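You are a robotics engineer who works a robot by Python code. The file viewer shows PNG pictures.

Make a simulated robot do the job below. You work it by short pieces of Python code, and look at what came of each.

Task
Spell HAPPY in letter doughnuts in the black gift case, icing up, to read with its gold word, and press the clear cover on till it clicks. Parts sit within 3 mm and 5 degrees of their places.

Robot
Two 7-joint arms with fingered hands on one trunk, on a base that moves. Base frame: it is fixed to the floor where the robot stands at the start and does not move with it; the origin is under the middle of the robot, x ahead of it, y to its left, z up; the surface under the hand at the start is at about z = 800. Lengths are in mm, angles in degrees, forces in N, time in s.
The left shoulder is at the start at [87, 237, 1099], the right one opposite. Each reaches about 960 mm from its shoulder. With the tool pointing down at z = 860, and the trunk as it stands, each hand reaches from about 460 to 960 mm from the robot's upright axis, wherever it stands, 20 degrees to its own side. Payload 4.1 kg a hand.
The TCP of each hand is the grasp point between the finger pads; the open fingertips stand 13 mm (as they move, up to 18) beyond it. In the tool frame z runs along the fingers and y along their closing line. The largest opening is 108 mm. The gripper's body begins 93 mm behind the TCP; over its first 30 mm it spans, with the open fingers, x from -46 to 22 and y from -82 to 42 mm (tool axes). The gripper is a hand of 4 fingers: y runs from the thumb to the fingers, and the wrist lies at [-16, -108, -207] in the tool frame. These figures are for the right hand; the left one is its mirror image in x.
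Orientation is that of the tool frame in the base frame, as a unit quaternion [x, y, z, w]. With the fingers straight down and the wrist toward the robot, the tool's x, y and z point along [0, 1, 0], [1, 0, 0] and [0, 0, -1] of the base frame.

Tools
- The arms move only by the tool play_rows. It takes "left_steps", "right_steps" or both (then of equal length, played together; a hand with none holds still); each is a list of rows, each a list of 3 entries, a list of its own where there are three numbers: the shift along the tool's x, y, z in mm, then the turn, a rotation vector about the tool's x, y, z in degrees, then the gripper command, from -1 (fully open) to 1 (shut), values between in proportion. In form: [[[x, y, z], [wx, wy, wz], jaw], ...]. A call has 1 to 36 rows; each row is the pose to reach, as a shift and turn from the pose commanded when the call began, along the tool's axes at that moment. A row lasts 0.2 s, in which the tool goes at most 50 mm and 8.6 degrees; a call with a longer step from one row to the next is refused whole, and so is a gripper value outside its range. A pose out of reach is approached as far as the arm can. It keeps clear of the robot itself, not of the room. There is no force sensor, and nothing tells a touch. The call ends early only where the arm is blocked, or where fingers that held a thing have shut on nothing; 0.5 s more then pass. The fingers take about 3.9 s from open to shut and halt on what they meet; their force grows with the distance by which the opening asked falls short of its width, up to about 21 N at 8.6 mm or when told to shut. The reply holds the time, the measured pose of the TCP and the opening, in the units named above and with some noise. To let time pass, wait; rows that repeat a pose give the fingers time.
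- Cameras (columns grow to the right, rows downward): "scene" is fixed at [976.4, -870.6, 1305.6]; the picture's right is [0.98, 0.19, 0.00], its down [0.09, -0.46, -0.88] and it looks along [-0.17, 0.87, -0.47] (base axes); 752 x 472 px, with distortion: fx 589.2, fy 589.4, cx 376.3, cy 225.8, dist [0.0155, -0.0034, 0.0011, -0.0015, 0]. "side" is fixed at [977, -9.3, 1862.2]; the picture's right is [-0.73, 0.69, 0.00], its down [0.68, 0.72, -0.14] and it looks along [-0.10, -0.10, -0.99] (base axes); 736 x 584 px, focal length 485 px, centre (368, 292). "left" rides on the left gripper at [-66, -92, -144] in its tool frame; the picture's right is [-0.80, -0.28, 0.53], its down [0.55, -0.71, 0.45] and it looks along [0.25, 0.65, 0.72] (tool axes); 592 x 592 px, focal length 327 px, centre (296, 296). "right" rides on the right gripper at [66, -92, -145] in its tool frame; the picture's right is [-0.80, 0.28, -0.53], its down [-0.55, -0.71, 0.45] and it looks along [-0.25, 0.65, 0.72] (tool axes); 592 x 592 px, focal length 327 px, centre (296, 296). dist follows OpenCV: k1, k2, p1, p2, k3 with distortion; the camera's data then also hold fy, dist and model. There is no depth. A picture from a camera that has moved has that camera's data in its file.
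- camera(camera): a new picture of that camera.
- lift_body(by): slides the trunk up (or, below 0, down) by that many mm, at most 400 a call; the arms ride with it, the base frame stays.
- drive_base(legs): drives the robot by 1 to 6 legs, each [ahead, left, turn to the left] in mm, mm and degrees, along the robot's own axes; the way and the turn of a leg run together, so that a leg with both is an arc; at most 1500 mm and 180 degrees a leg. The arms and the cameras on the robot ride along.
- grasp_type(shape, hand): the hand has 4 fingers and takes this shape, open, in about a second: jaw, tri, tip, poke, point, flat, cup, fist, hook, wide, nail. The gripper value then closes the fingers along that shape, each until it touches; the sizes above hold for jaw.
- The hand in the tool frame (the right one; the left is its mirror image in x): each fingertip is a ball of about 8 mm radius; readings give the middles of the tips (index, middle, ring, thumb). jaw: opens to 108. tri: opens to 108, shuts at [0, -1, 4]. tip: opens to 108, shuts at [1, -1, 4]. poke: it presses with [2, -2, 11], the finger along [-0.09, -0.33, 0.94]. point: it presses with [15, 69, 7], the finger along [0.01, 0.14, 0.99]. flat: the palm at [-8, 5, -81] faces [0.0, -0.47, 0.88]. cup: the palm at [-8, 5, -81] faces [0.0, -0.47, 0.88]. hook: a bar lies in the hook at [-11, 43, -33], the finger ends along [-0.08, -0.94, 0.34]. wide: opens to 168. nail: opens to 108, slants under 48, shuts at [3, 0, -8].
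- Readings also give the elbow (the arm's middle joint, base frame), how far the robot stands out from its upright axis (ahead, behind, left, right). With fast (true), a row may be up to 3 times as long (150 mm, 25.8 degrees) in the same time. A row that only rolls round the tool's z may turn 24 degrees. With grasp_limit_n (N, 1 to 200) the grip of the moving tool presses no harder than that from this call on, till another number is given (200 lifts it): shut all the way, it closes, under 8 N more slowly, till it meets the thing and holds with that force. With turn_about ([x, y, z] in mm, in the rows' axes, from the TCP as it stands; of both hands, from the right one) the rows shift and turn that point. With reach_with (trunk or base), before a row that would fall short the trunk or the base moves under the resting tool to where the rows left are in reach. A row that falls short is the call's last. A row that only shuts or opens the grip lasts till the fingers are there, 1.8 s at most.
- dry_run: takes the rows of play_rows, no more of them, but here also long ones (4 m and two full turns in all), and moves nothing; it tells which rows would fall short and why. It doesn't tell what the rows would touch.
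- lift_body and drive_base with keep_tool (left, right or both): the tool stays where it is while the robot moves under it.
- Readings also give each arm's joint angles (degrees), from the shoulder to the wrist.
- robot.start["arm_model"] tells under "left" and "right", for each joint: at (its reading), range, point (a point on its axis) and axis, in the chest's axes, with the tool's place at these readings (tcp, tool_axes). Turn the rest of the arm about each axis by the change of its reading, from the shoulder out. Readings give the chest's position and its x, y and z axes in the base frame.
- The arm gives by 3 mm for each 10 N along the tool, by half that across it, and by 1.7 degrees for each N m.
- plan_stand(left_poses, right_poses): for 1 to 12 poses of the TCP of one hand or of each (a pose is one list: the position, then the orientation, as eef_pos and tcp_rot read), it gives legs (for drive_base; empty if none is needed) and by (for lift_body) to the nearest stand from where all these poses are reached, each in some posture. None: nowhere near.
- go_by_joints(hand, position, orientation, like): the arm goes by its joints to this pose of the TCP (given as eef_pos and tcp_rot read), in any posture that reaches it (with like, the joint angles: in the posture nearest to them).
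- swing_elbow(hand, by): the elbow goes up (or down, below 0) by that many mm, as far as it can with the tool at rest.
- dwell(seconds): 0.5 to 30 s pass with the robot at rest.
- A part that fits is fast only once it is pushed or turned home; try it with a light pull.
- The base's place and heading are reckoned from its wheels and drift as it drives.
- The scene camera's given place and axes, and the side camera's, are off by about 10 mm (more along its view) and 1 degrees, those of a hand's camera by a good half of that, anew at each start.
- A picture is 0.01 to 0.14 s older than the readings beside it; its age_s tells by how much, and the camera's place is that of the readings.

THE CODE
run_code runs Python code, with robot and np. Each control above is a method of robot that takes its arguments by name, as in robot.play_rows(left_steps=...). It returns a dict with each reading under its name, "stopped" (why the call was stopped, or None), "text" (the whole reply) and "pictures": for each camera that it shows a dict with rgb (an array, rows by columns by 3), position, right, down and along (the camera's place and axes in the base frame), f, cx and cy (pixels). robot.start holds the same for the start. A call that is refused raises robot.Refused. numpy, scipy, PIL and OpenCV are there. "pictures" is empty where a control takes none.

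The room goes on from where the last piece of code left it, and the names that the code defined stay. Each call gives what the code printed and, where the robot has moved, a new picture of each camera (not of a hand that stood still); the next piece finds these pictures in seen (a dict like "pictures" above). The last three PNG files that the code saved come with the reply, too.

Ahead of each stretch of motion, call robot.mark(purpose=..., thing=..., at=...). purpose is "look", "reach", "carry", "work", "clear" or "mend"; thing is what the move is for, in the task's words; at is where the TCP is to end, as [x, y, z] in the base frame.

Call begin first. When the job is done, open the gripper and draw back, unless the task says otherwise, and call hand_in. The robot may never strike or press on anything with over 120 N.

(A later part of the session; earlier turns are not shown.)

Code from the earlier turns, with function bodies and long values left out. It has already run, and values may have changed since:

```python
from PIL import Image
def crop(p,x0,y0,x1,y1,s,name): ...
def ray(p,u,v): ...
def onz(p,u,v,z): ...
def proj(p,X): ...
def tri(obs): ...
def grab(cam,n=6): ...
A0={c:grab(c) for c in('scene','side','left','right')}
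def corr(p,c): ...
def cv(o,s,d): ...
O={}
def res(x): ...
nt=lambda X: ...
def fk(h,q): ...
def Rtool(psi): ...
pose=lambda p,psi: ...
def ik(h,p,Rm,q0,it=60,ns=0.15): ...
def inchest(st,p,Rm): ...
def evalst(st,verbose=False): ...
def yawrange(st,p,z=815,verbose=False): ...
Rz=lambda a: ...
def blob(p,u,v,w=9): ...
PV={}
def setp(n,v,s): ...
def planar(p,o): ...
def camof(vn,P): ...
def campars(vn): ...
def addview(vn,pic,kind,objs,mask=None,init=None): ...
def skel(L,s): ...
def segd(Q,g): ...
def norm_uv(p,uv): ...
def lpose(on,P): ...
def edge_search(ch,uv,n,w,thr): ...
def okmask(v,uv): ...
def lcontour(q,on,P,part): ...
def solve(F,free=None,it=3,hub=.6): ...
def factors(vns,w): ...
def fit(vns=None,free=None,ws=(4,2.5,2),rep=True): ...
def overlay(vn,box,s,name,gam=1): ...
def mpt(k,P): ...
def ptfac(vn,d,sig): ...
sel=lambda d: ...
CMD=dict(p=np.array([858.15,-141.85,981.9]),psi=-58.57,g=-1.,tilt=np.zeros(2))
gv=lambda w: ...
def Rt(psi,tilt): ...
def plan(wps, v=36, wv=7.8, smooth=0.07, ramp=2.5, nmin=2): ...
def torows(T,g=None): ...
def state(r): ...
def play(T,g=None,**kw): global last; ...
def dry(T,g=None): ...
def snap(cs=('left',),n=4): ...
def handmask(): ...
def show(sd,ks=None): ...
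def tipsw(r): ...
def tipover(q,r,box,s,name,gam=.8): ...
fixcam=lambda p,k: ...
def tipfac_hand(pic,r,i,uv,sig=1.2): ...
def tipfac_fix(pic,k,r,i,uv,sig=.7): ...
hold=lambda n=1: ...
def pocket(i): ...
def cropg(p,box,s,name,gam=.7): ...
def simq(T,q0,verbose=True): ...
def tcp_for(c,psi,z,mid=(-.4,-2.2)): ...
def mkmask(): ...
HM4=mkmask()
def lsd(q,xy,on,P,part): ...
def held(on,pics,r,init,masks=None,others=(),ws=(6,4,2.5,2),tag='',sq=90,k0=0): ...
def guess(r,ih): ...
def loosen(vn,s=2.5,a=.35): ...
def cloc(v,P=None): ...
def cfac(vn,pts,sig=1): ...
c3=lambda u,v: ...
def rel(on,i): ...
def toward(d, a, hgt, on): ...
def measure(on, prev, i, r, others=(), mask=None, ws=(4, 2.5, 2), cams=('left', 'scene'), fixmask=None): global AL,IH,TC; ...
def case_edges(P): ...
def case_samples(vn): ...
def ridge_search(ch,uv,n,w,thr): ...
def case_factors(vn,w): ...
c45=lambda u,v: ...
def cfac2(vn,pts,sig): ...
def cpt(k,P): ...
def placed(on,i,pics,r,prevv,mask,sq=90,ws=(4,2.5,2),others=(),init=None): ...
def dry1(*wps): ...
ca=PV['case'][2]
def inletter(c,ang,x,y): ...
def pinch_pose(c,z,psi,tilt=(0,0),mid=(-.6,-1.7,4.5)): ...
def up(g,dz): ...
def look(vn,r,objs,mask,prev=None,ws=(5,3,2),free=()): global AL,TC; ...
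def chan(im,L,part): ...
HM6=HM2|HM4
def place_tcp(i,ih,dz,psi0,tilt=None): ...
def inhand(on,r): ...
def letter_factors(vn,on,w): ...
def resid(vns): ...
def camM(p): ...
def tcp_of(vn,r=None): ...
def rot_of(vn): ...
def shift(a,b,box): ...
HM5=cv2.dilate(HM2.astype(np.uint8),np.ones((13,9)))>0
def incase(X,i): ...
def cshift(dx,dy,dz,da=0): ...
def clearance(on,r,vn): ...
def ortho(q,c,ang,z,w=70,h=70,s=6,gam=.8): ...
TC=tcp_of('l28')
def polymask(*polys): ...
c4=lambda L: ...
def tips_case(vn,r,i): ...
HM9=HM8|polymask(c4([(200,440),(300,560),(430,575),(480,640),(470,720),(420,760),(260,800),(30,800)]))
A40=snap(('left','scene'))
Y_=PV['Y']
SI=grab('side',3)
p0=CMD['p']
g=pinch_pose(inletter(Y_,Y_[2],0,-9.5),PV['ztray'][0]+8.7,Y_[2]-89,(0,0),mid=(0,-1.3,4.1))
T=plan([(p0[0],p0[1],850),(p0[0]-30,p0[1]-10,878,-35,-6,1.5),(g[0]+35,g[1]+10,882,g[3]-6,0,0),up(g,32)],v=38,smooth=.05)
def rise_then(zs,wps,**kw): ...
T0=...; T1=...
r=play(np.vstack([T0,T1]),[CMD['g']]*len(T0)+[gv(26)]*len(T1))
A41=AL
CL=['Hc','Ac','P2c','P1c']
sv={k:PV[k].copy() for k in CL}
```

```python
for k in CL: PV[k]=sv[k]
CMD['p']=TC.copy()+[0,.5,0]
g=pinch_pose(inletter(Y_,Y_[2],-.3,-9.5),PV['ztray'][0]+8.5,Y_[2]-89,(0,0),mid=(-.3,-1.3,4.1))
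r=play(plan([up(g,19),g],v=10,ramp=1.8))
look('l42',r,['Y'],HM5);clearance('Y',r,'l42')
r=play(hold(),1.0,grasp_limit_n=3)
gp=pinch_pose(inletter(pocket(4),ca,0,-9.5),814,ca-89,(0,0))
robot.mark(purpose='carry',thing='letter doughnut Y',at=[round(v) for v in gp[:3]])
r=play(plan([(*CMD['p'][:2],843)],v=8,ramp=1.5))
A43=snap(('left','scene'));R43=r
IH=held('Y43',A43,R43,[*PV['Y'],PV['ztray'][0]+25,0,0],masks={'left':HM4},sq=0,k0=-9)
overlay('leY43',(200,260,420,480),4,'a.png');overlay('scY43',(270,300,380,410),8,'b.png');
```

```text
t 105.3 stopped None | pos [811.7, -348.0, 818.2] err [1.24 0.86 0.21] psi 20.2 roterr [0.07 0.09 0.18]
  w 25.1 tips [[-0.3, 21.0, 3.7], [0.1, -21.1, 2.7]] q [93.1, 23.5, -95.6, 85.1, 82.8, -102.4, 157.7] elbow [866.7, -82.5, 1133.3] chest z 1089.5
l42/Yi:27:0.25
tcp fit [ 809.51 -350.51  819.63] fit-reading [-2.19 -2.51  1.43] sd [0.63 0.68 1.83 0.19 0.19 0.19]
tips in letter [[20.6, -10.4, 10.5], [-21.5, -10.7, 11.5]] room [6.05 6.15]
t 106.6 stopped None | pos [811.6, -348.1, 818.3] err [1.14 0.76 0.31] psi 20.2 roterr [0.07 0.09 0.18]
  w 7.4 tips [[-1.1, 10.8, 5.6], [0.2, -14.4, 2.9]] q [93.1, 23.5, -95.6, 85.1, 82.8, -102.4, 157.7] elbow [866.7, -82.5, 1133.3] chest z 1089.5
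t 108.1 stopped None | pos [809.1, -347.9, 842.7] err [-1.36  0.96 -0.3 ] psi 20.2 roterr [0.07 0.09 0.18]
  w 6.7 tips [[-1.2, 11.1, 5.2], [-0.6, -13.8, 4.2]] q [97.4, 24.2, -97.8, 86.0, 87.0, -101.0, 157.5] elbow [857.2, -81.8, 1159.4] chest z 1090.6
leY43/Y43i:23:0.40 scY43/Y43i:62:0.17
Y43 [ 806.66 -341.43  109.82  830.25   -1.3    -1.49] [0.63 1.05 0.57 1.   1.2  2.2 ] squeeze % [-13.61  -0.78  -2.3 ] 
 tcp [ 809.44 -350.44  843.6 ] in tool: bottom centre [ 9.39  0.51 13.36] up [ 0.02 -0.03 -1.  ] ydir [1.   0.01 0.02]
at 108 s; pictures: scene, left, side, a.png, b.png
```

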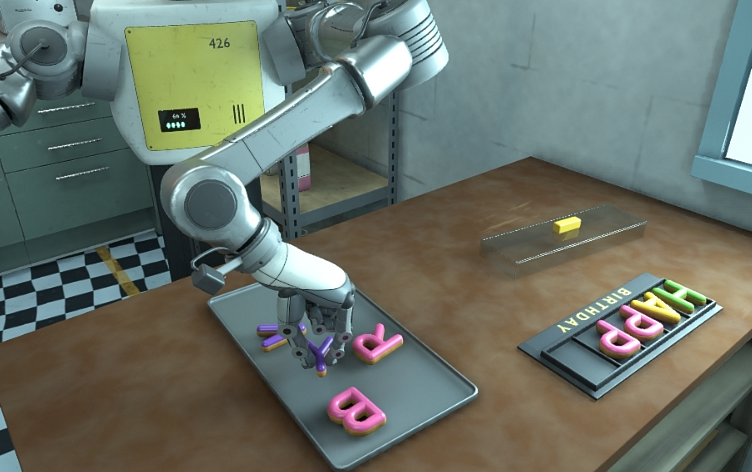

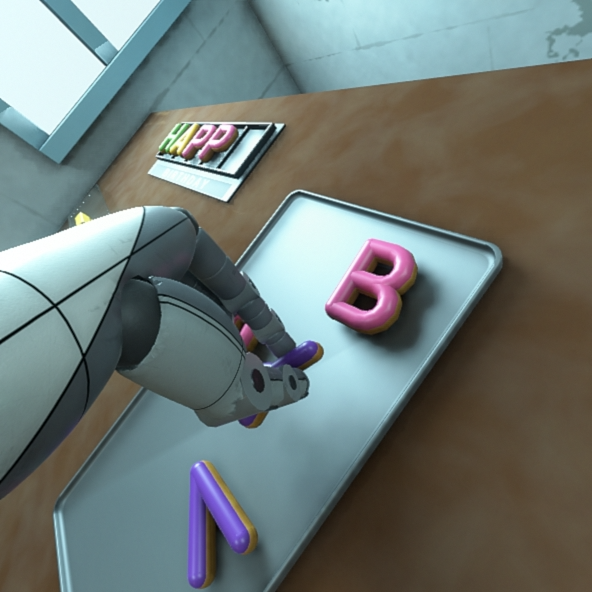

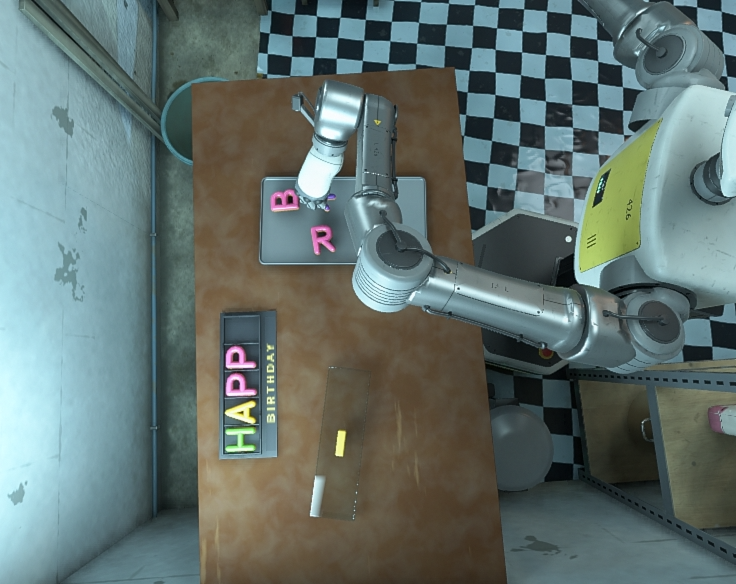

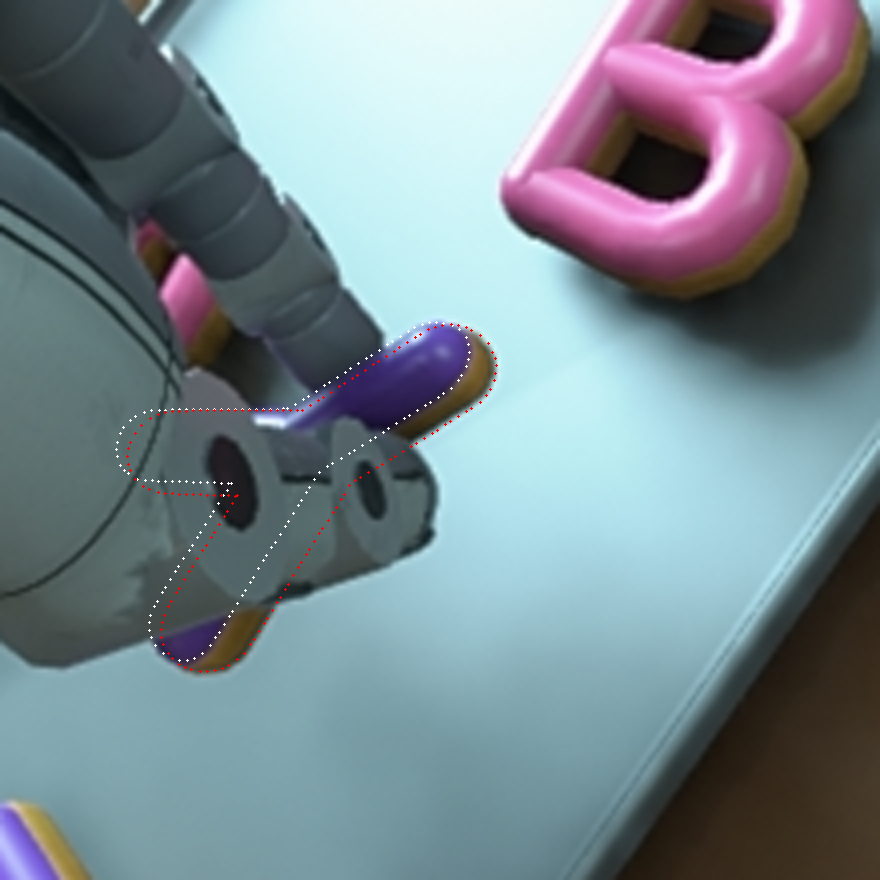

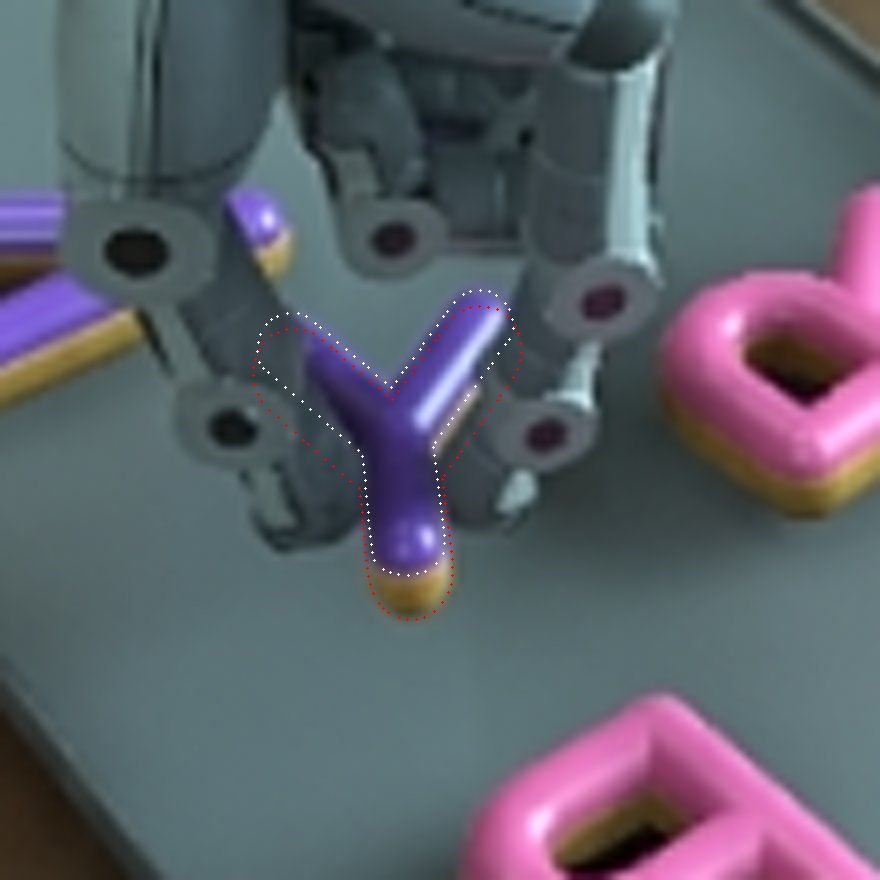

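```python
HM10=polymask([(0,240),(140,200),(190,203),(245,255)]+c4([(250,130),(310,190),(350,275),(395,335),(320,400),(250,340),(200,360),(260,415),(335,410),(400,425),(445,470),(445,550),(300,610),(60,680),(-20,630)])+[(178,415),(118,385),(60,450),(0,505)])
IH=held('Y43',A43,R43,list(PV['Y43']),masks={'left':HM10},sq=0,k0=-13)
CMD['p']=tcp_of('leY43');p0=CMD['p']
g=place_tcp(4,IH,30,-132,(0,1));print(g)
T=plan([(p0[0]+12,p0[1]+3,868,13,0,0),(g[0]-22,g[1]-6,875,g[3]+8,0,1),g],v=36,smooth=.04);print(len(T));dry(np.vstack([T,up(g,-29)]))
r=play(T,1.0,grasp_limit_n=2.5)
PV['vleY43']=np.zeros(6)
d,a=measure('Y44','Y43',4,r,others=['P1c','P2c'],mask=HM10,ws=(6,4,2.5,2));R44=r
print(tips_case('leY44',r,4))
overlay('leY44',(170,200,560,592),3,'a.png');overlay('scY44',(520,280,665,405),8,'b.png');
```

```text
leY43/Y43i:32:0.27 scY43/Y43i:61:0.19
Y43 [ 807.08 -341.12  109.52  830.23   -1.44   -3.42] [0.59 1.05 0.58 0.96 1.04 1.9 ] squeeze % [-12.1   -0.23  -2.57] 
 tcp [ 809.45 -350.52  843.51] in tool: bottom centre [ 9.62  1.03 13.29] up [ 0.03 -0.06 -1.  ] ydir [1.   0.01 0.03]
(np.float64(1118.6455944606344), np.float64(-243.7454807050221), np.float64(848.0216978784841), np.float64(-131.39569950564356), 0, 1)
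22
every row is in reach
left fingertips at the last pose, as now bent (base frame): [[1112.0, -250.0, 813.0], [1129.0, -246.0, 875.0], [1144.0, -255.0, 884.0], [1129.0, -232.0, 814.0]]
t 113.7 stopped None | pos [1120.1, -243.3, 847.4] err [ 1.45  0.45 -0.62] psi -131.7 roterr [-0.32  0.1   0.33]
  w 6.0 tips [[-1.2, 11.1, 5.2], [0.0, -14.7, 3.2]] q [78.5, 60.2, -79.5, 59.2, 132.1, -65.3, -68.7] elbow [1019.6, 119.4, 1126.5] chest z 1090.0
leY44/Y44i:44:0.15 leY44/case:235:0.57 leY44/P1ci:219:0.29 leY44/P2ci:56:0.41 scY44/Y44i:41:0.14
tcp fit-reading [ 0.38  1.31 -0.84] [ 0.13 -0.19  0.17] in tool [ 9.06 -1.1  13.62] squeeze [-12.85   0.08   0.04] sd [0.23 0.56 0.66 0.39 1.04 1.02]
Y44 vs pocket 4 right,up,height [-4.54 -0.36 28.22] angle -0.9 tilt [-1.46  1.98]
[[  7.69 -10.7   36.51]
 [-18.13  -9.68  38.38]]
at 114 s; pictures: scene, left, side, a.png, b.png
```

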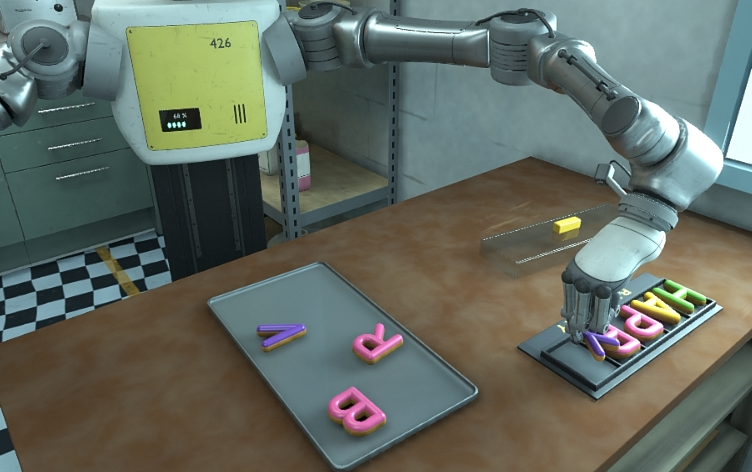

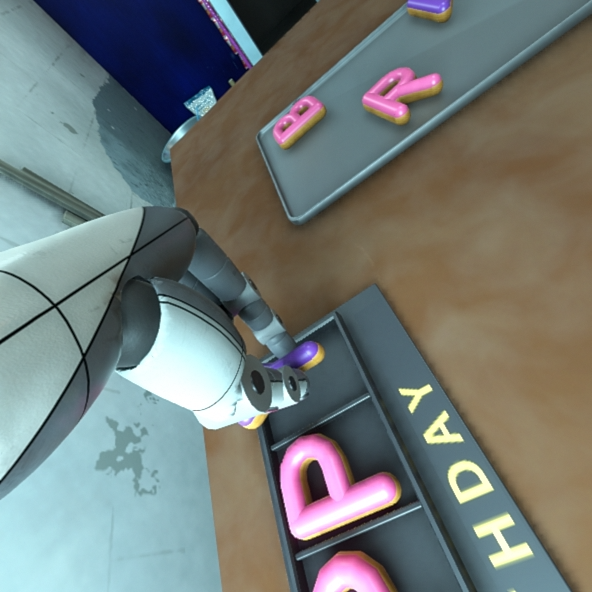

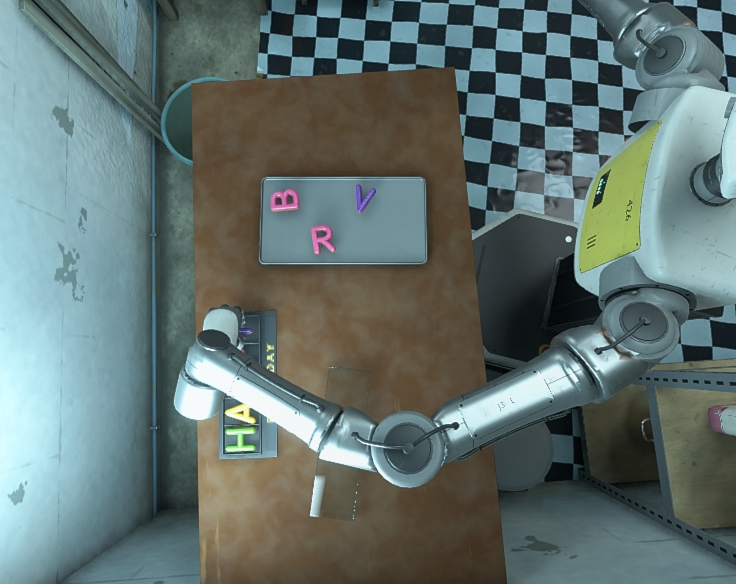

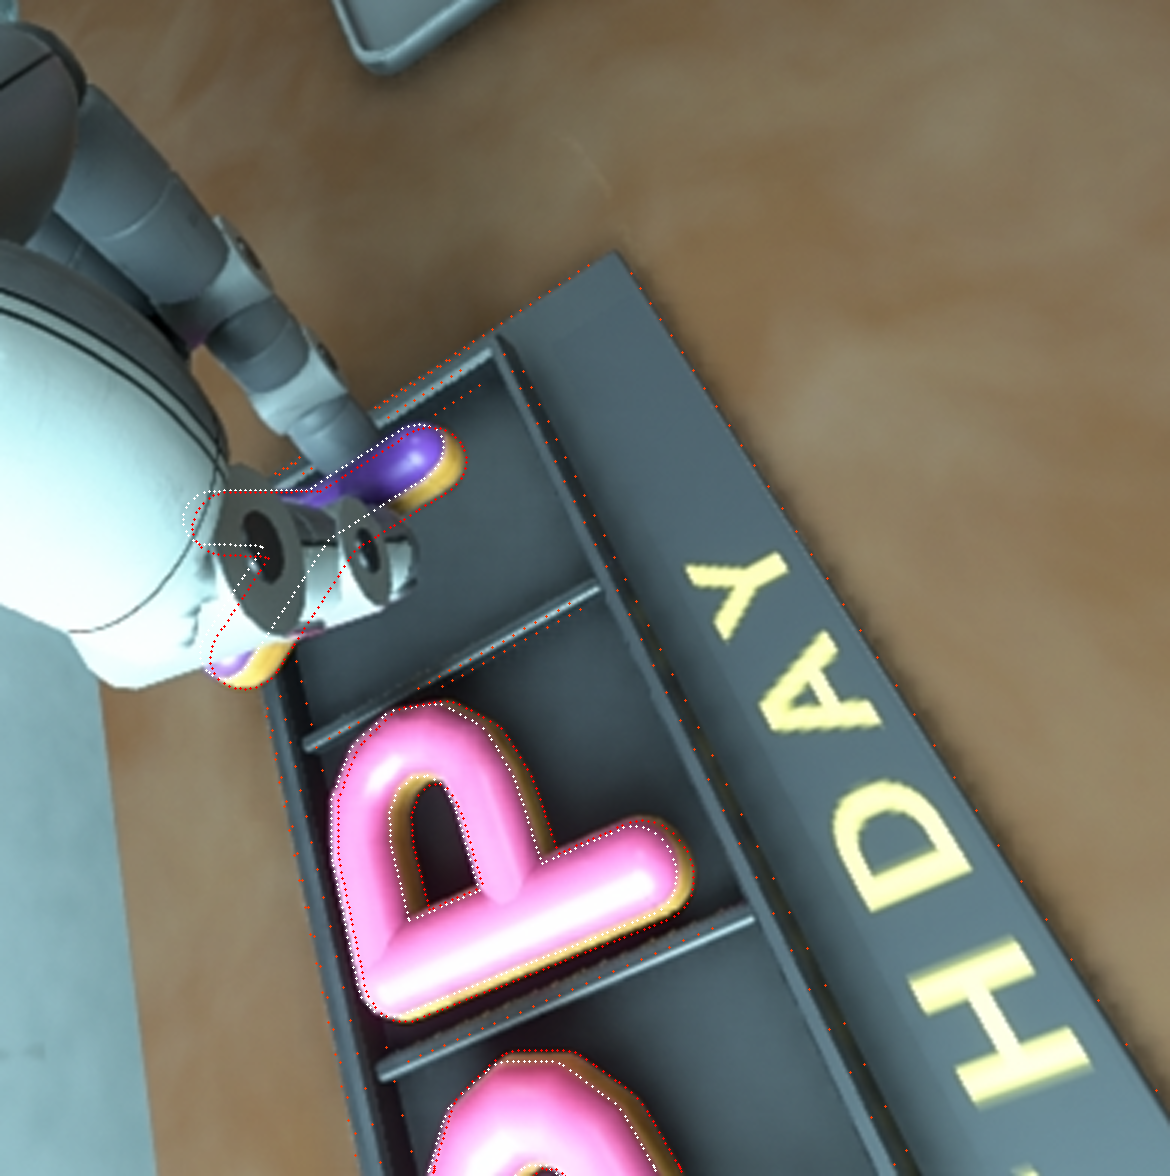

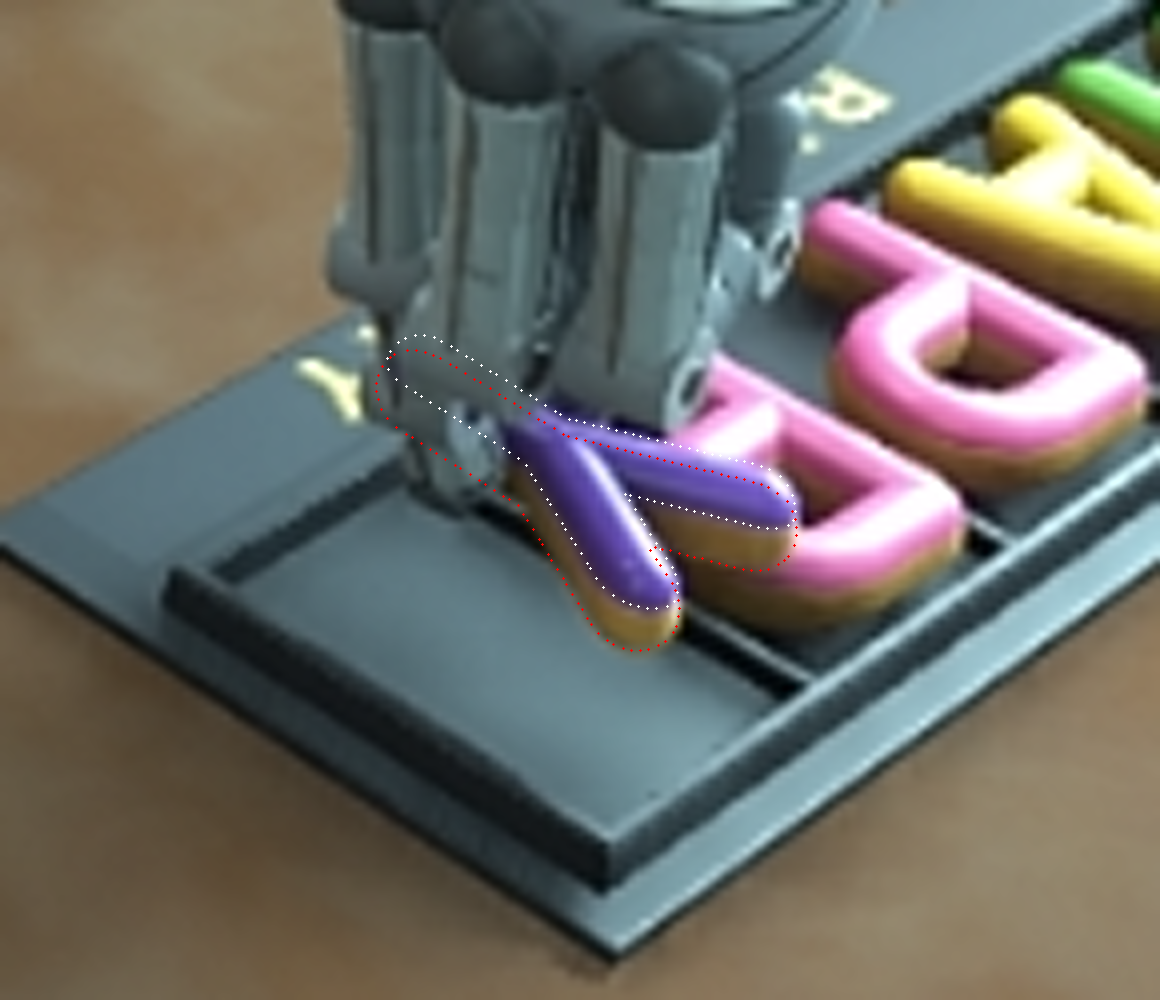

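```python
fit(['leY44','scY44'],['Y44','qY44','vleY44','P1c','P2c'],ws=(3,2,2));rel('P1c',3);rel('P2c',2);d,a=rel('Y44',4)
TC,IH=inhand('Y44',r);print(IH[0],tips_case('leY44',r,4))
print('case shift px',shift(A0['scene'],AL['scene'],(510,362,600,405)),shift(A0['scene'],AL['scene'],(700,295,730,330)))
CMD['p']=TC.copy()
g=toward(d,a,4,'Y44')
r=play(plan([up(g,15),g],v=9,ramp=1.6))
d,a=measure('Y45','Y44',4,r,others=['P1c','P2c'],mask=HM10);R45=r
print(tips_case('leY45',r,4))
overlay('leY45',(170,200,560,592),3,'a.png');overlay('scY45',(520,280,665,405),8,'b.png');
```

```text
leY44/Y44i:43:0.16 leY44/case:246:0.24 leY44/P1ci:219:0.22 leY44/P2ci:53:0.14 scY44/Y44i:40:0.16
P1c vs pocket 3 right,up,height [ 0.61 -0.26  0.45] angle -0.8 tilt []
P2c vs pocket 2 right,up,height [ 0.38 -1.29  0.45] angle 0.8 tilt []
Y44 vs pocket 4 right,up,height [-4.17 -0.57 28.39] angle -0.6 tilt [-1.67  2.07]
[ 8.73 -1.72 12.85] [[  8.64 -10.51  35.83]
 [-17.17  -9.59  37.89]]
case shift px (array([-0.66, -0.71], dtype=float32), 0.961) (array([-0.85,  0.77], dtype=float32), 0.83)
t 115.1 stopped None | pos [1116.8, -246.7, 822.4] err [-0.71 -0.33  0.82] psi -131.2 roterr [-0.37 -0.01  0.45]
  w 6.0 tips [[-1.2, 11.1, 5.2], [0.0, -14.7, 3.2]] q [76.5, 58.6, -78.9, 58.4, 131.3, -63.6, -69.1] elbow [1020.2, 113.0, 1115.0] chest z 1090.0
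leY45/Y45i:39:0.17 leY45/case:216:0.31 leY45/P1ci:218:0.29 leY45/P2ci:30:0.24 scY45/Y45i:39:0.20
tcp fit-reading [ 0.22 -0.62 -1.11] [-0.29 -0.13  0.27] in tool [ 8.81 -2.15 12.49] squeeze [-15.27   0.43  -0.08] sd [0.24 0.61 0.74 0.45 1.15 1.09]
Y45 vs pocket 4 right,up,height [0.62 0.32 4.04] angle 0.2 tilt [-1.64  2.43]
[[ 13.95  -9.57  11.16]
 [-11.87  -8.84  13.2 ]]
at 115 s; pictures: scene, left, side, a.png, b.png
```

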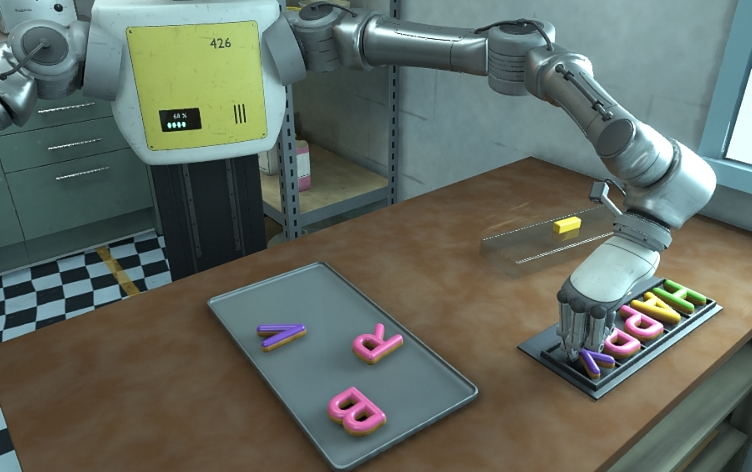

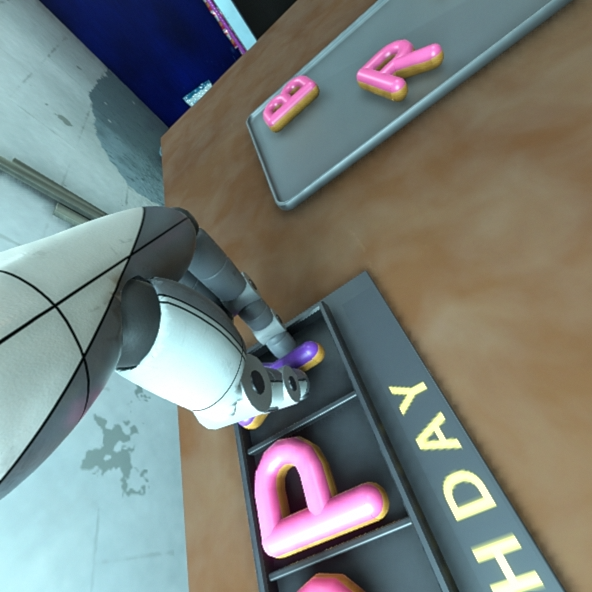

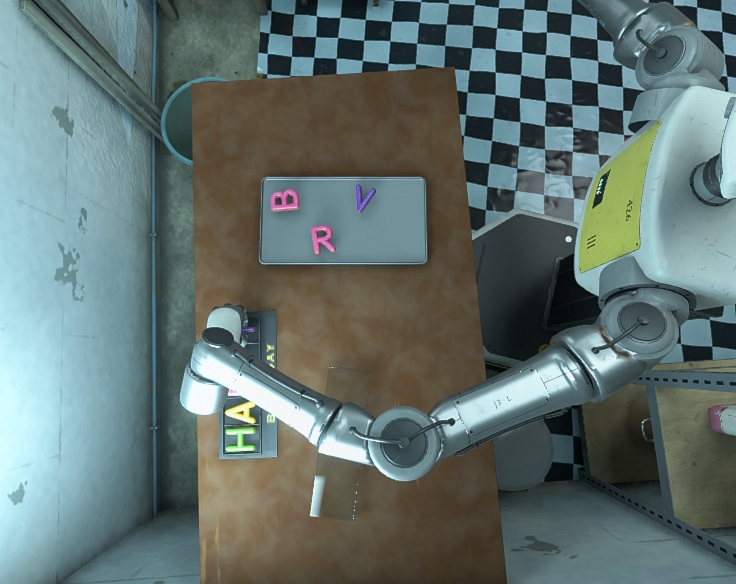

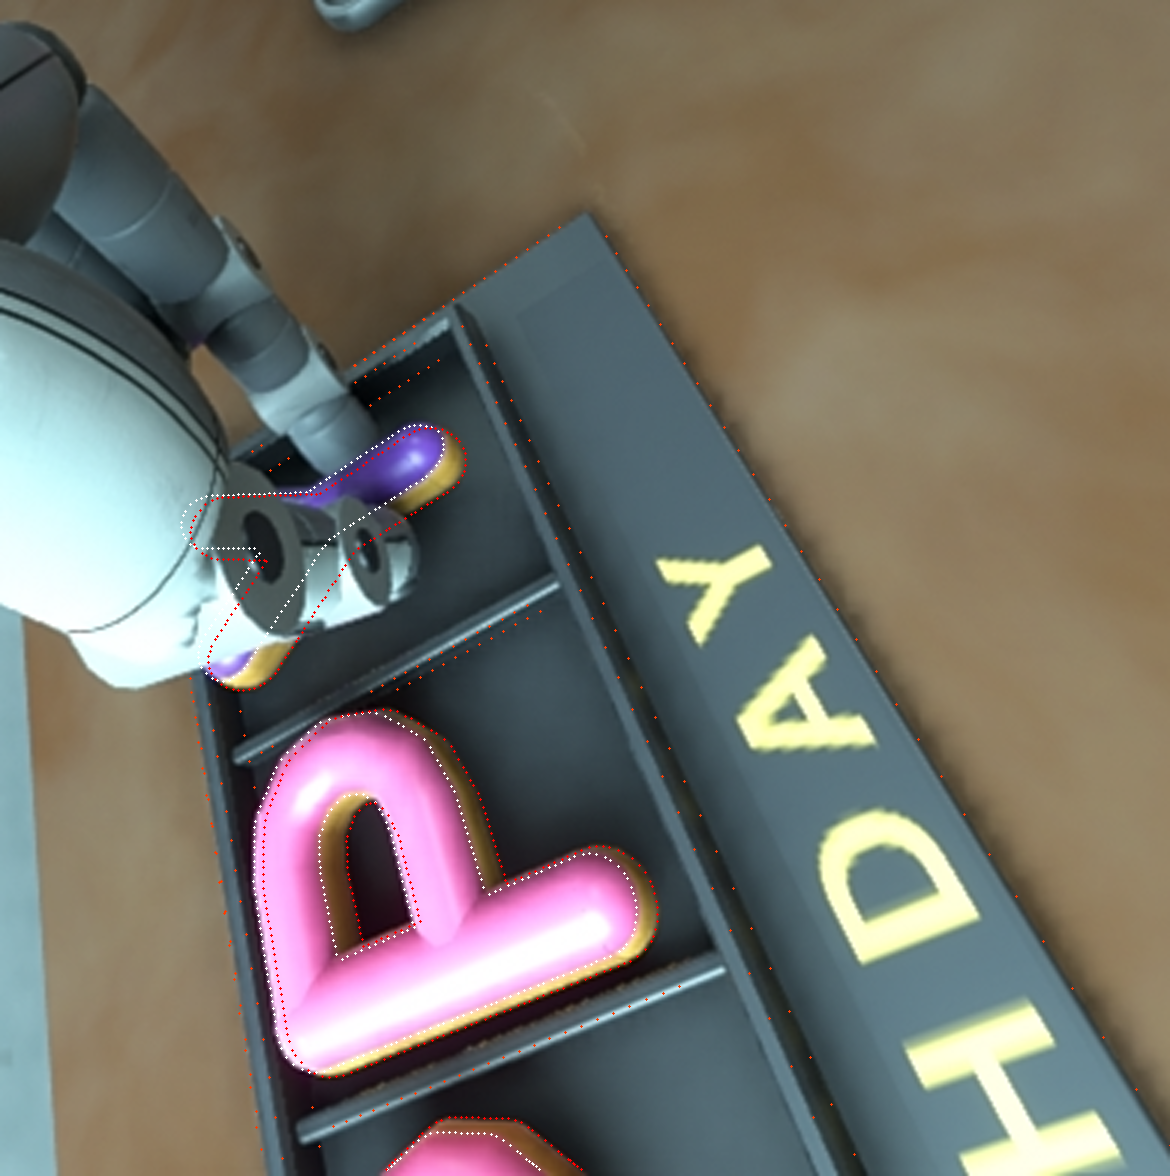

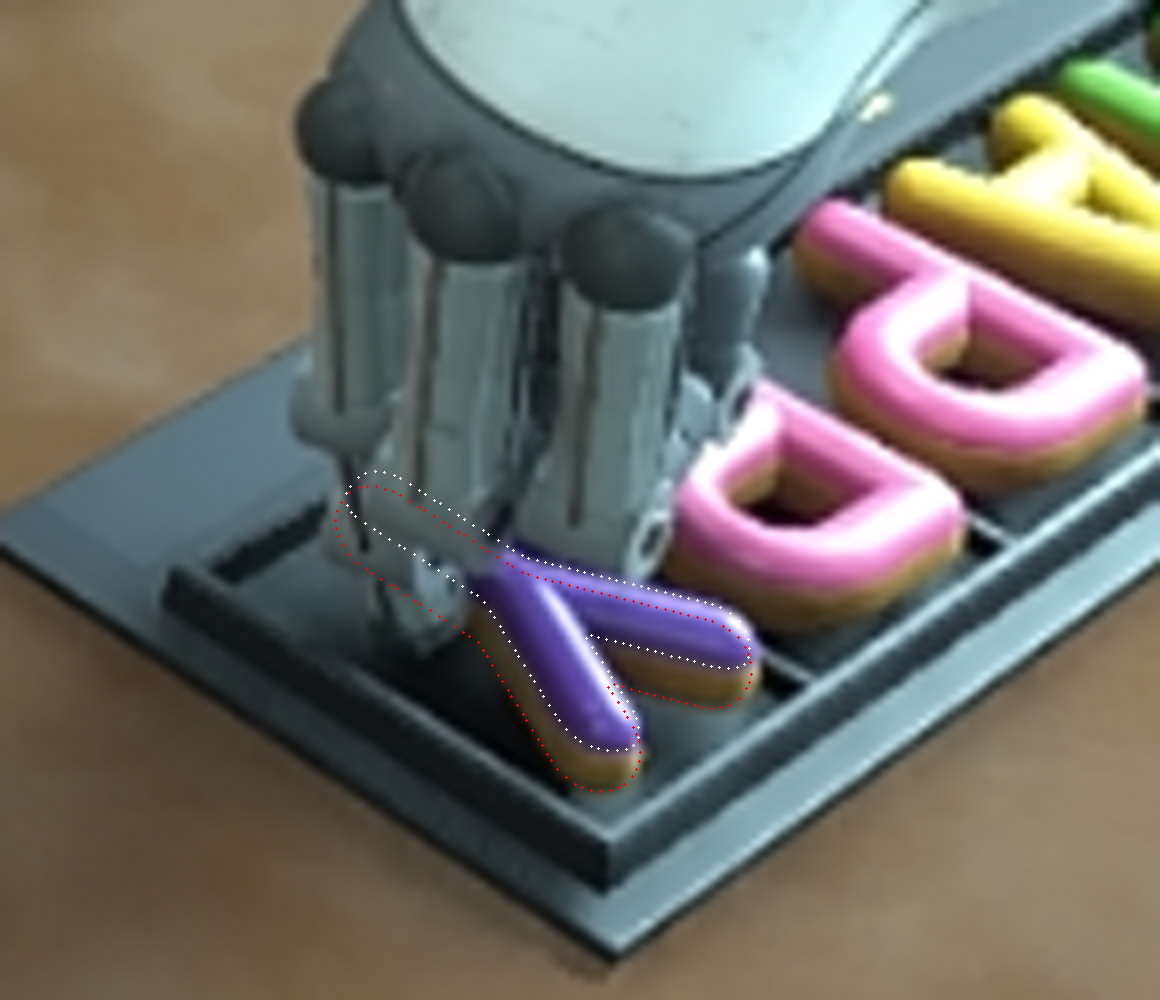

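```python
r=play(plan([cshift(-1.1,-.2,-2.3)],v=3,ramp=1,nmin=1))
robot.mark(purpose='clear',thing='letter doughnut Y',at=[round(CMD['p'][0]),round(CMD['p'][1]),850])
r=play(hold(),gv(22))
A46=snap(('left','scene'));R46=r
d,a=placed('Yc',4,A46,r,'vleY45',HM6,sq=0,others=['P1c','P2c'],ws=(4,2.5,2))
clearance('Yc',r,'leYc')
overlay('leYc',(170,200,560,592),3,'a.png');overlay('scYc',(520,280,665,405),8,'b.png');
```

```text
t 115.9 stopped None | pos [1118.8, -245.6, 819.3] err [ 0.71 -0.18  0.02] psi -131.1 roterr [-0.37 -0.01  0.34]
  w 6.0 tips [[-1.2, 11.1, 5.2], [0.0, -14.7, 3.2]] q [76.2, 58.6, -78.8, 58.2, 131.2, -63.7, -69.3] elbow [1022.1, 114.0, 1110.6] chest z 1090.0
t 117.5 stopped None | pos [1118.7, -245.5, 819.4] err [ 0.61 -0.08  0.12] psi -131.2 roterr [-0.37 -0.01  0.45]
  w 22.3 tips [[-0.9, 18.3, 3.5], [0.7, -20.1, 3.8]] q [76.2, 58.6, -78.8, 58.3, 131.2, -63.6, -69.3] elbow [1022.1, 114.0, 1110.6] chest z 1090.0
leYc/Yci:31:0.18 leYc/case:198:0.26 leYc/P1ci:216:0.28 leYc/P2ci:32:0.18 scYc/Yci:47:0.20
size change % [-0.11 -0.24 -0.03] sd [0.18 0.18 0.43]
Yc vs pocket 4 right,up,height [-0.09  0.95  0.45] angle 0.7 tilt []
tips in letter [[19.7, -10.3, 10.7], [-18.8, -8.9, 10.5]] room [5.15 3.35]
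at 117 s; pictures: scene, left, side, a.png, b.png
```

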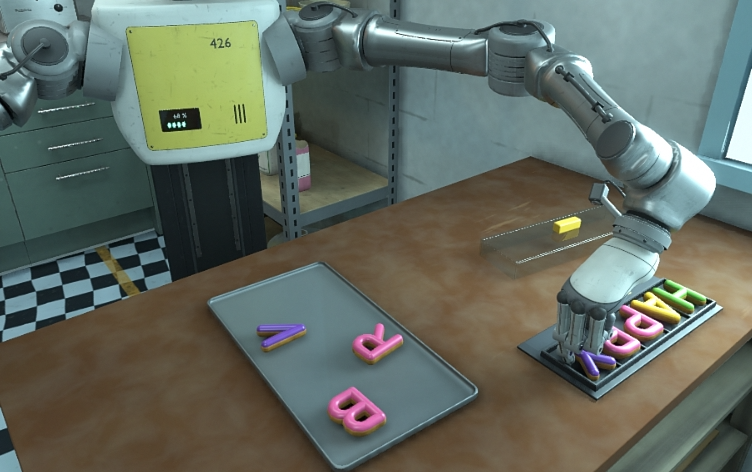

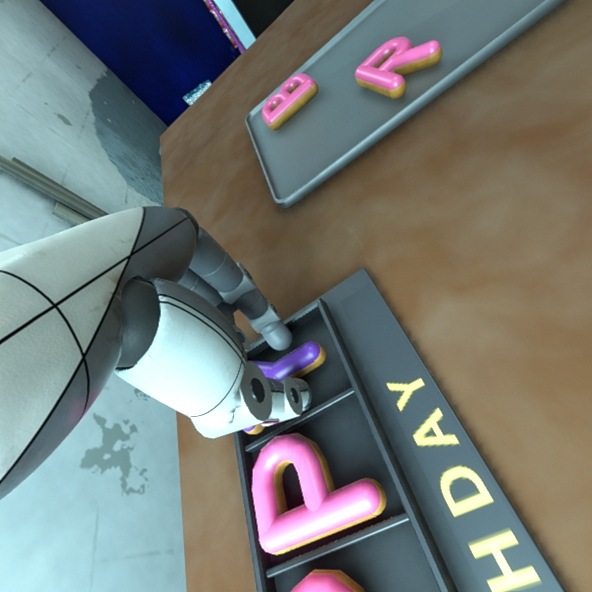

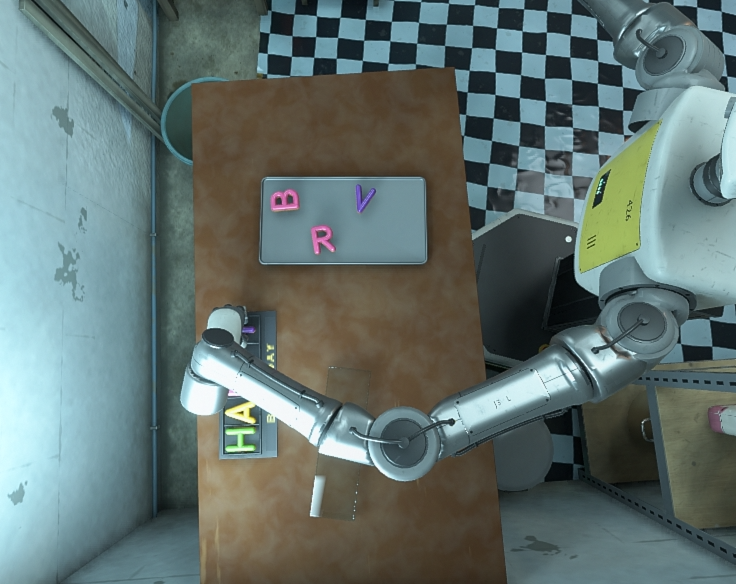

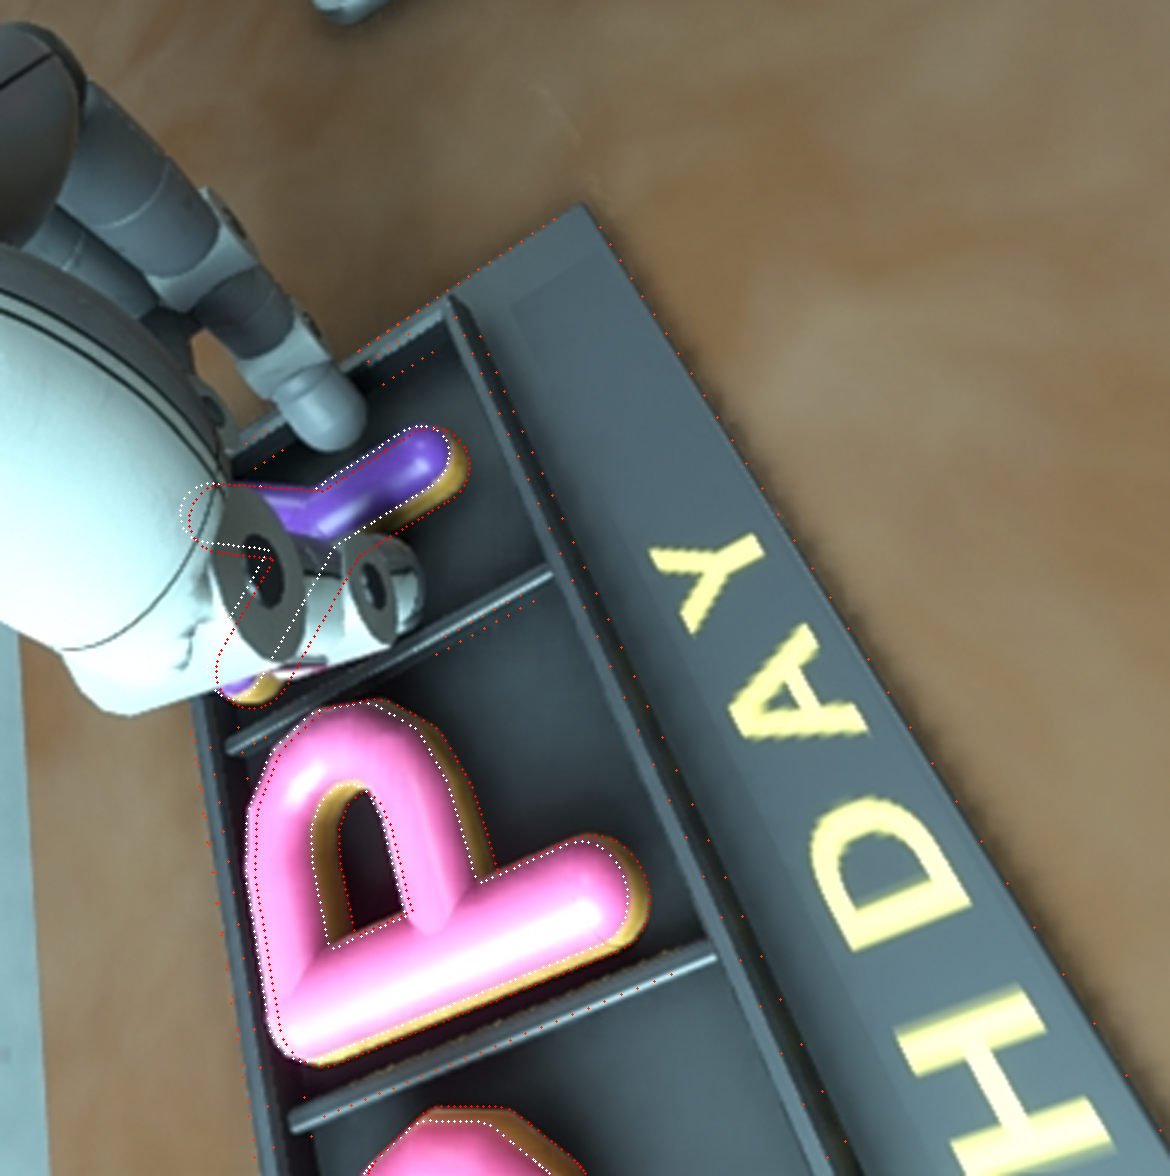

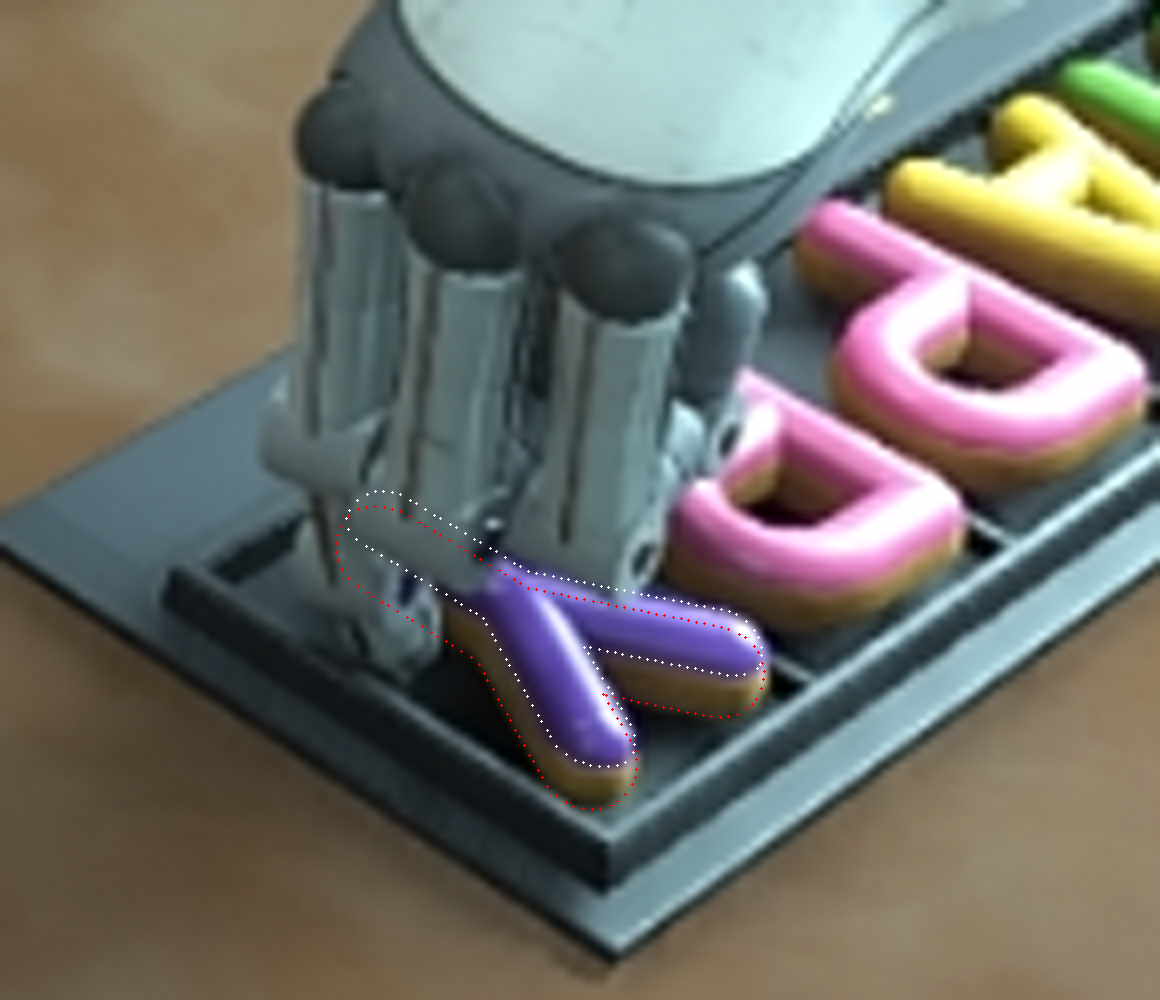

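```python
B0=snap(('scene','side','left','right'),6)
qs=fixcam(B0['scene'],'scene');qd=fixcam(B0['side'],'side')
cc=np.array([1130,65,833.])
for q,n in((qs,'scene'),(qd,'side')):
    print(n,proj(q,cc[None]))
u=proj(qs,cc[None])[0].astype(int);crop(qs,max(u[0]-90,0),u[1]-60,u[0]+90,u[1]+60,6,'a.png')
u=proj(qd,cc[None])[0].astype(int);crop(qd,max(u[0]-70,0),u[1]-90,u[0]+70,u[1]+90,6,'b.png')
Image.fromarray(B0['scene']['rgb']).save('c.png')
print(last['text'])
print(O)
```

```text
scene [[566.58 229.52]]
side [[341.44 442.63]]
t: 117.5
left_eef_pos: [1118.7, -245.5, 819.4]
left_tcp_rot: [0.936, -0.352, 0.007, 0.006]
left_grip_width: 22.3
left_shape: tip
left_fingertips: [[-0.9, 18.3, 3.5], [9.2, -4.2, -50.7], [27.1, -8.2, -60.0], [0.7, -20.1, 3.8]]
left_joint angles: [76.2, 58.6, -78.8, 58.3, 131.2, -63.6, -69.3]
left_elbow: [1022.1, 114.0, 1110.6]
right_eef_pos: [377.5, -472.5, 1023.0]
right_tcp_rot: [0.963, 0.271, -0.001, 0.0]
right_grip_width: 108.2
right_shape: jaw
right_fingertips: [[9.3, 61.1, 4.1], [-10.2, 62.2, 3.8], [-27.9, 61.5, 0.2], [-6.5, -60.2, 1.6]]
right_joint angles: [37.2, 55.9, 4.1, 130.1, 60.7, -114.9, 42.0]
right_elbow: [110.2, -325.7, 956.3]
left joints allow a turn about the tool's z of: [20.0, -40.0]
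trunk travel left (down, up): [-598.0, 342.0]
robot x, y, heading: [412.2, 199.7, -58.6]
stands out: [804.0, 289.0, 546.0, 618.0]
chest position: [415.6, 197.2, 1090.0]
chest axes: [[0.5226, -0.8525, -0.0044], [0.8526, 0.5226, 0.0001], [0.0022, -0.0038, 1.0]]
{'scene': {'bNR': (517.2, 347.2), 'bFR': (597.0, 398.6), 'bFL': (723.4, 307.8), 'bNL': (645.4, 271.8), 'rNR': (541.2, 351.2), 'rFR': (596.2, 386.4), 'rFL': (716.2, 301.6), 'rNL': (663.6, 278.2), 'cNR': (480.4, 240.0), 'cFR': (516.8, 263.2), 'cFL': (647.2, 221.6), 'cNL': (607.0, 203.6), 'dNR': (480.0, 254.4), 'dFR': (514.8, 279.4), 'dFL': (643.2, 236.8), 'H1': (291.25, 276.25), 'H2': (324.25, 275.75), 'H3': (288.0, 288.0), 'H4': (322.75, 287.75), 'P2f': (233.0, 302.5), 'P1f': (343.75, 322.0), 'Ys': (322.25, 383.75), 'Ya': (304.5, 357.75), 'Yb': (334.25, 354.5), 'Aa': (419.25, 388.0), 'Al': (411.5, 358.0), 'Ar': (386.75, 365.75), 'Vt': (302.0, 327.0)}, 'side': {'bNR': (276.4, 309.8), 'bFR': (220.4, 312.6), 'bFL': (219.2, 459.2), 'bNL': (277.6, 457.2), 'rNR': (260.4, 314.6), 'rFR': (223.6, 315.8), 'rFL': (223.0, 454.8), 'rNL': (261.2, 454.0), 'cFR': (329.0, 366.6), 'cNR': (371.0, 371.0), 'cNL': (354.6, 520.6), 'cFL': (310.0, 516.2), 'H1': (417.16666666666663, 232.0), 'H2': (403.5, 251.0), 'H3': (404.66666666666663, 223.66666666666666), 'H4': (391.0, 242.5), 'P2f': (408.16666666666663, 187.83333333333334), 'P1f': (350.1666666666667, 233.5), 'Ys': (310.3333333333333, 196.0), 'Ya': (334.1666666666667, 198.83333333333334), 'Yb': (327.0, 212.5), 'Aa': (277.6666666666667, 235.33333333333331), 'Al': (298.6666666666667, 247.66666666666669), 'Ar': (301.8333333333333, 231.5), 'Vt': (359.5, 210.5)}, 'right': {'bNL': (187.5, 34.0), 'bNR': (237.75, 143.0), 'bFR': (285.75, 151.0), 'rNL': (204.25, 37.5), 'rFL': (235.5, 49.75), 'rFR':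 (283.25, 145.0), 'rNR': (252.0, 139.75), 'cNR': (104.25, 42.0), 'cFR': (163.0, 65.0), 'dNR': (102.0, 59.5), 'dFR': (159.25, 80.0), 'H1': (55.5, 199.25), 'H2': (79.25, 175.0), 'H3': (87.5, 213.25), 'H4': (108.5, 189.25), 'P2f': (92.5, 276.0), 'P1f': (182.0, 206.0), 'Ys': (254.25, 253.5), 'Ya': (221.0, 250.5), 'Yb': (223.75, 233.25), 'Aa': (270.5, 208.75), 'Al': (242.0, 195.0), 'Ar': (246.0, 211.25), 'Vt': (177.75, 237.5)}, 'left': {'bNL': (312.75, 74.5), 'bNR': (463.5, 9.5), 'cNL': (242.5, 128.25), 'cFL': (259.5, 100.5), 'cFR': (370.5, 66.0), 'cNR': (351.0, 103.5), 'dNL': (249.0, 139.5), 'dNR': (357.0, 118.25), 'dFR': (376.5, 82.0), 'H2': (538.0, 98.5), 'H4': (562.25, 75.75), 'H1': (585.0, 106.25)}}
at 117 s; pictures: a.png, b.png, c.png
```

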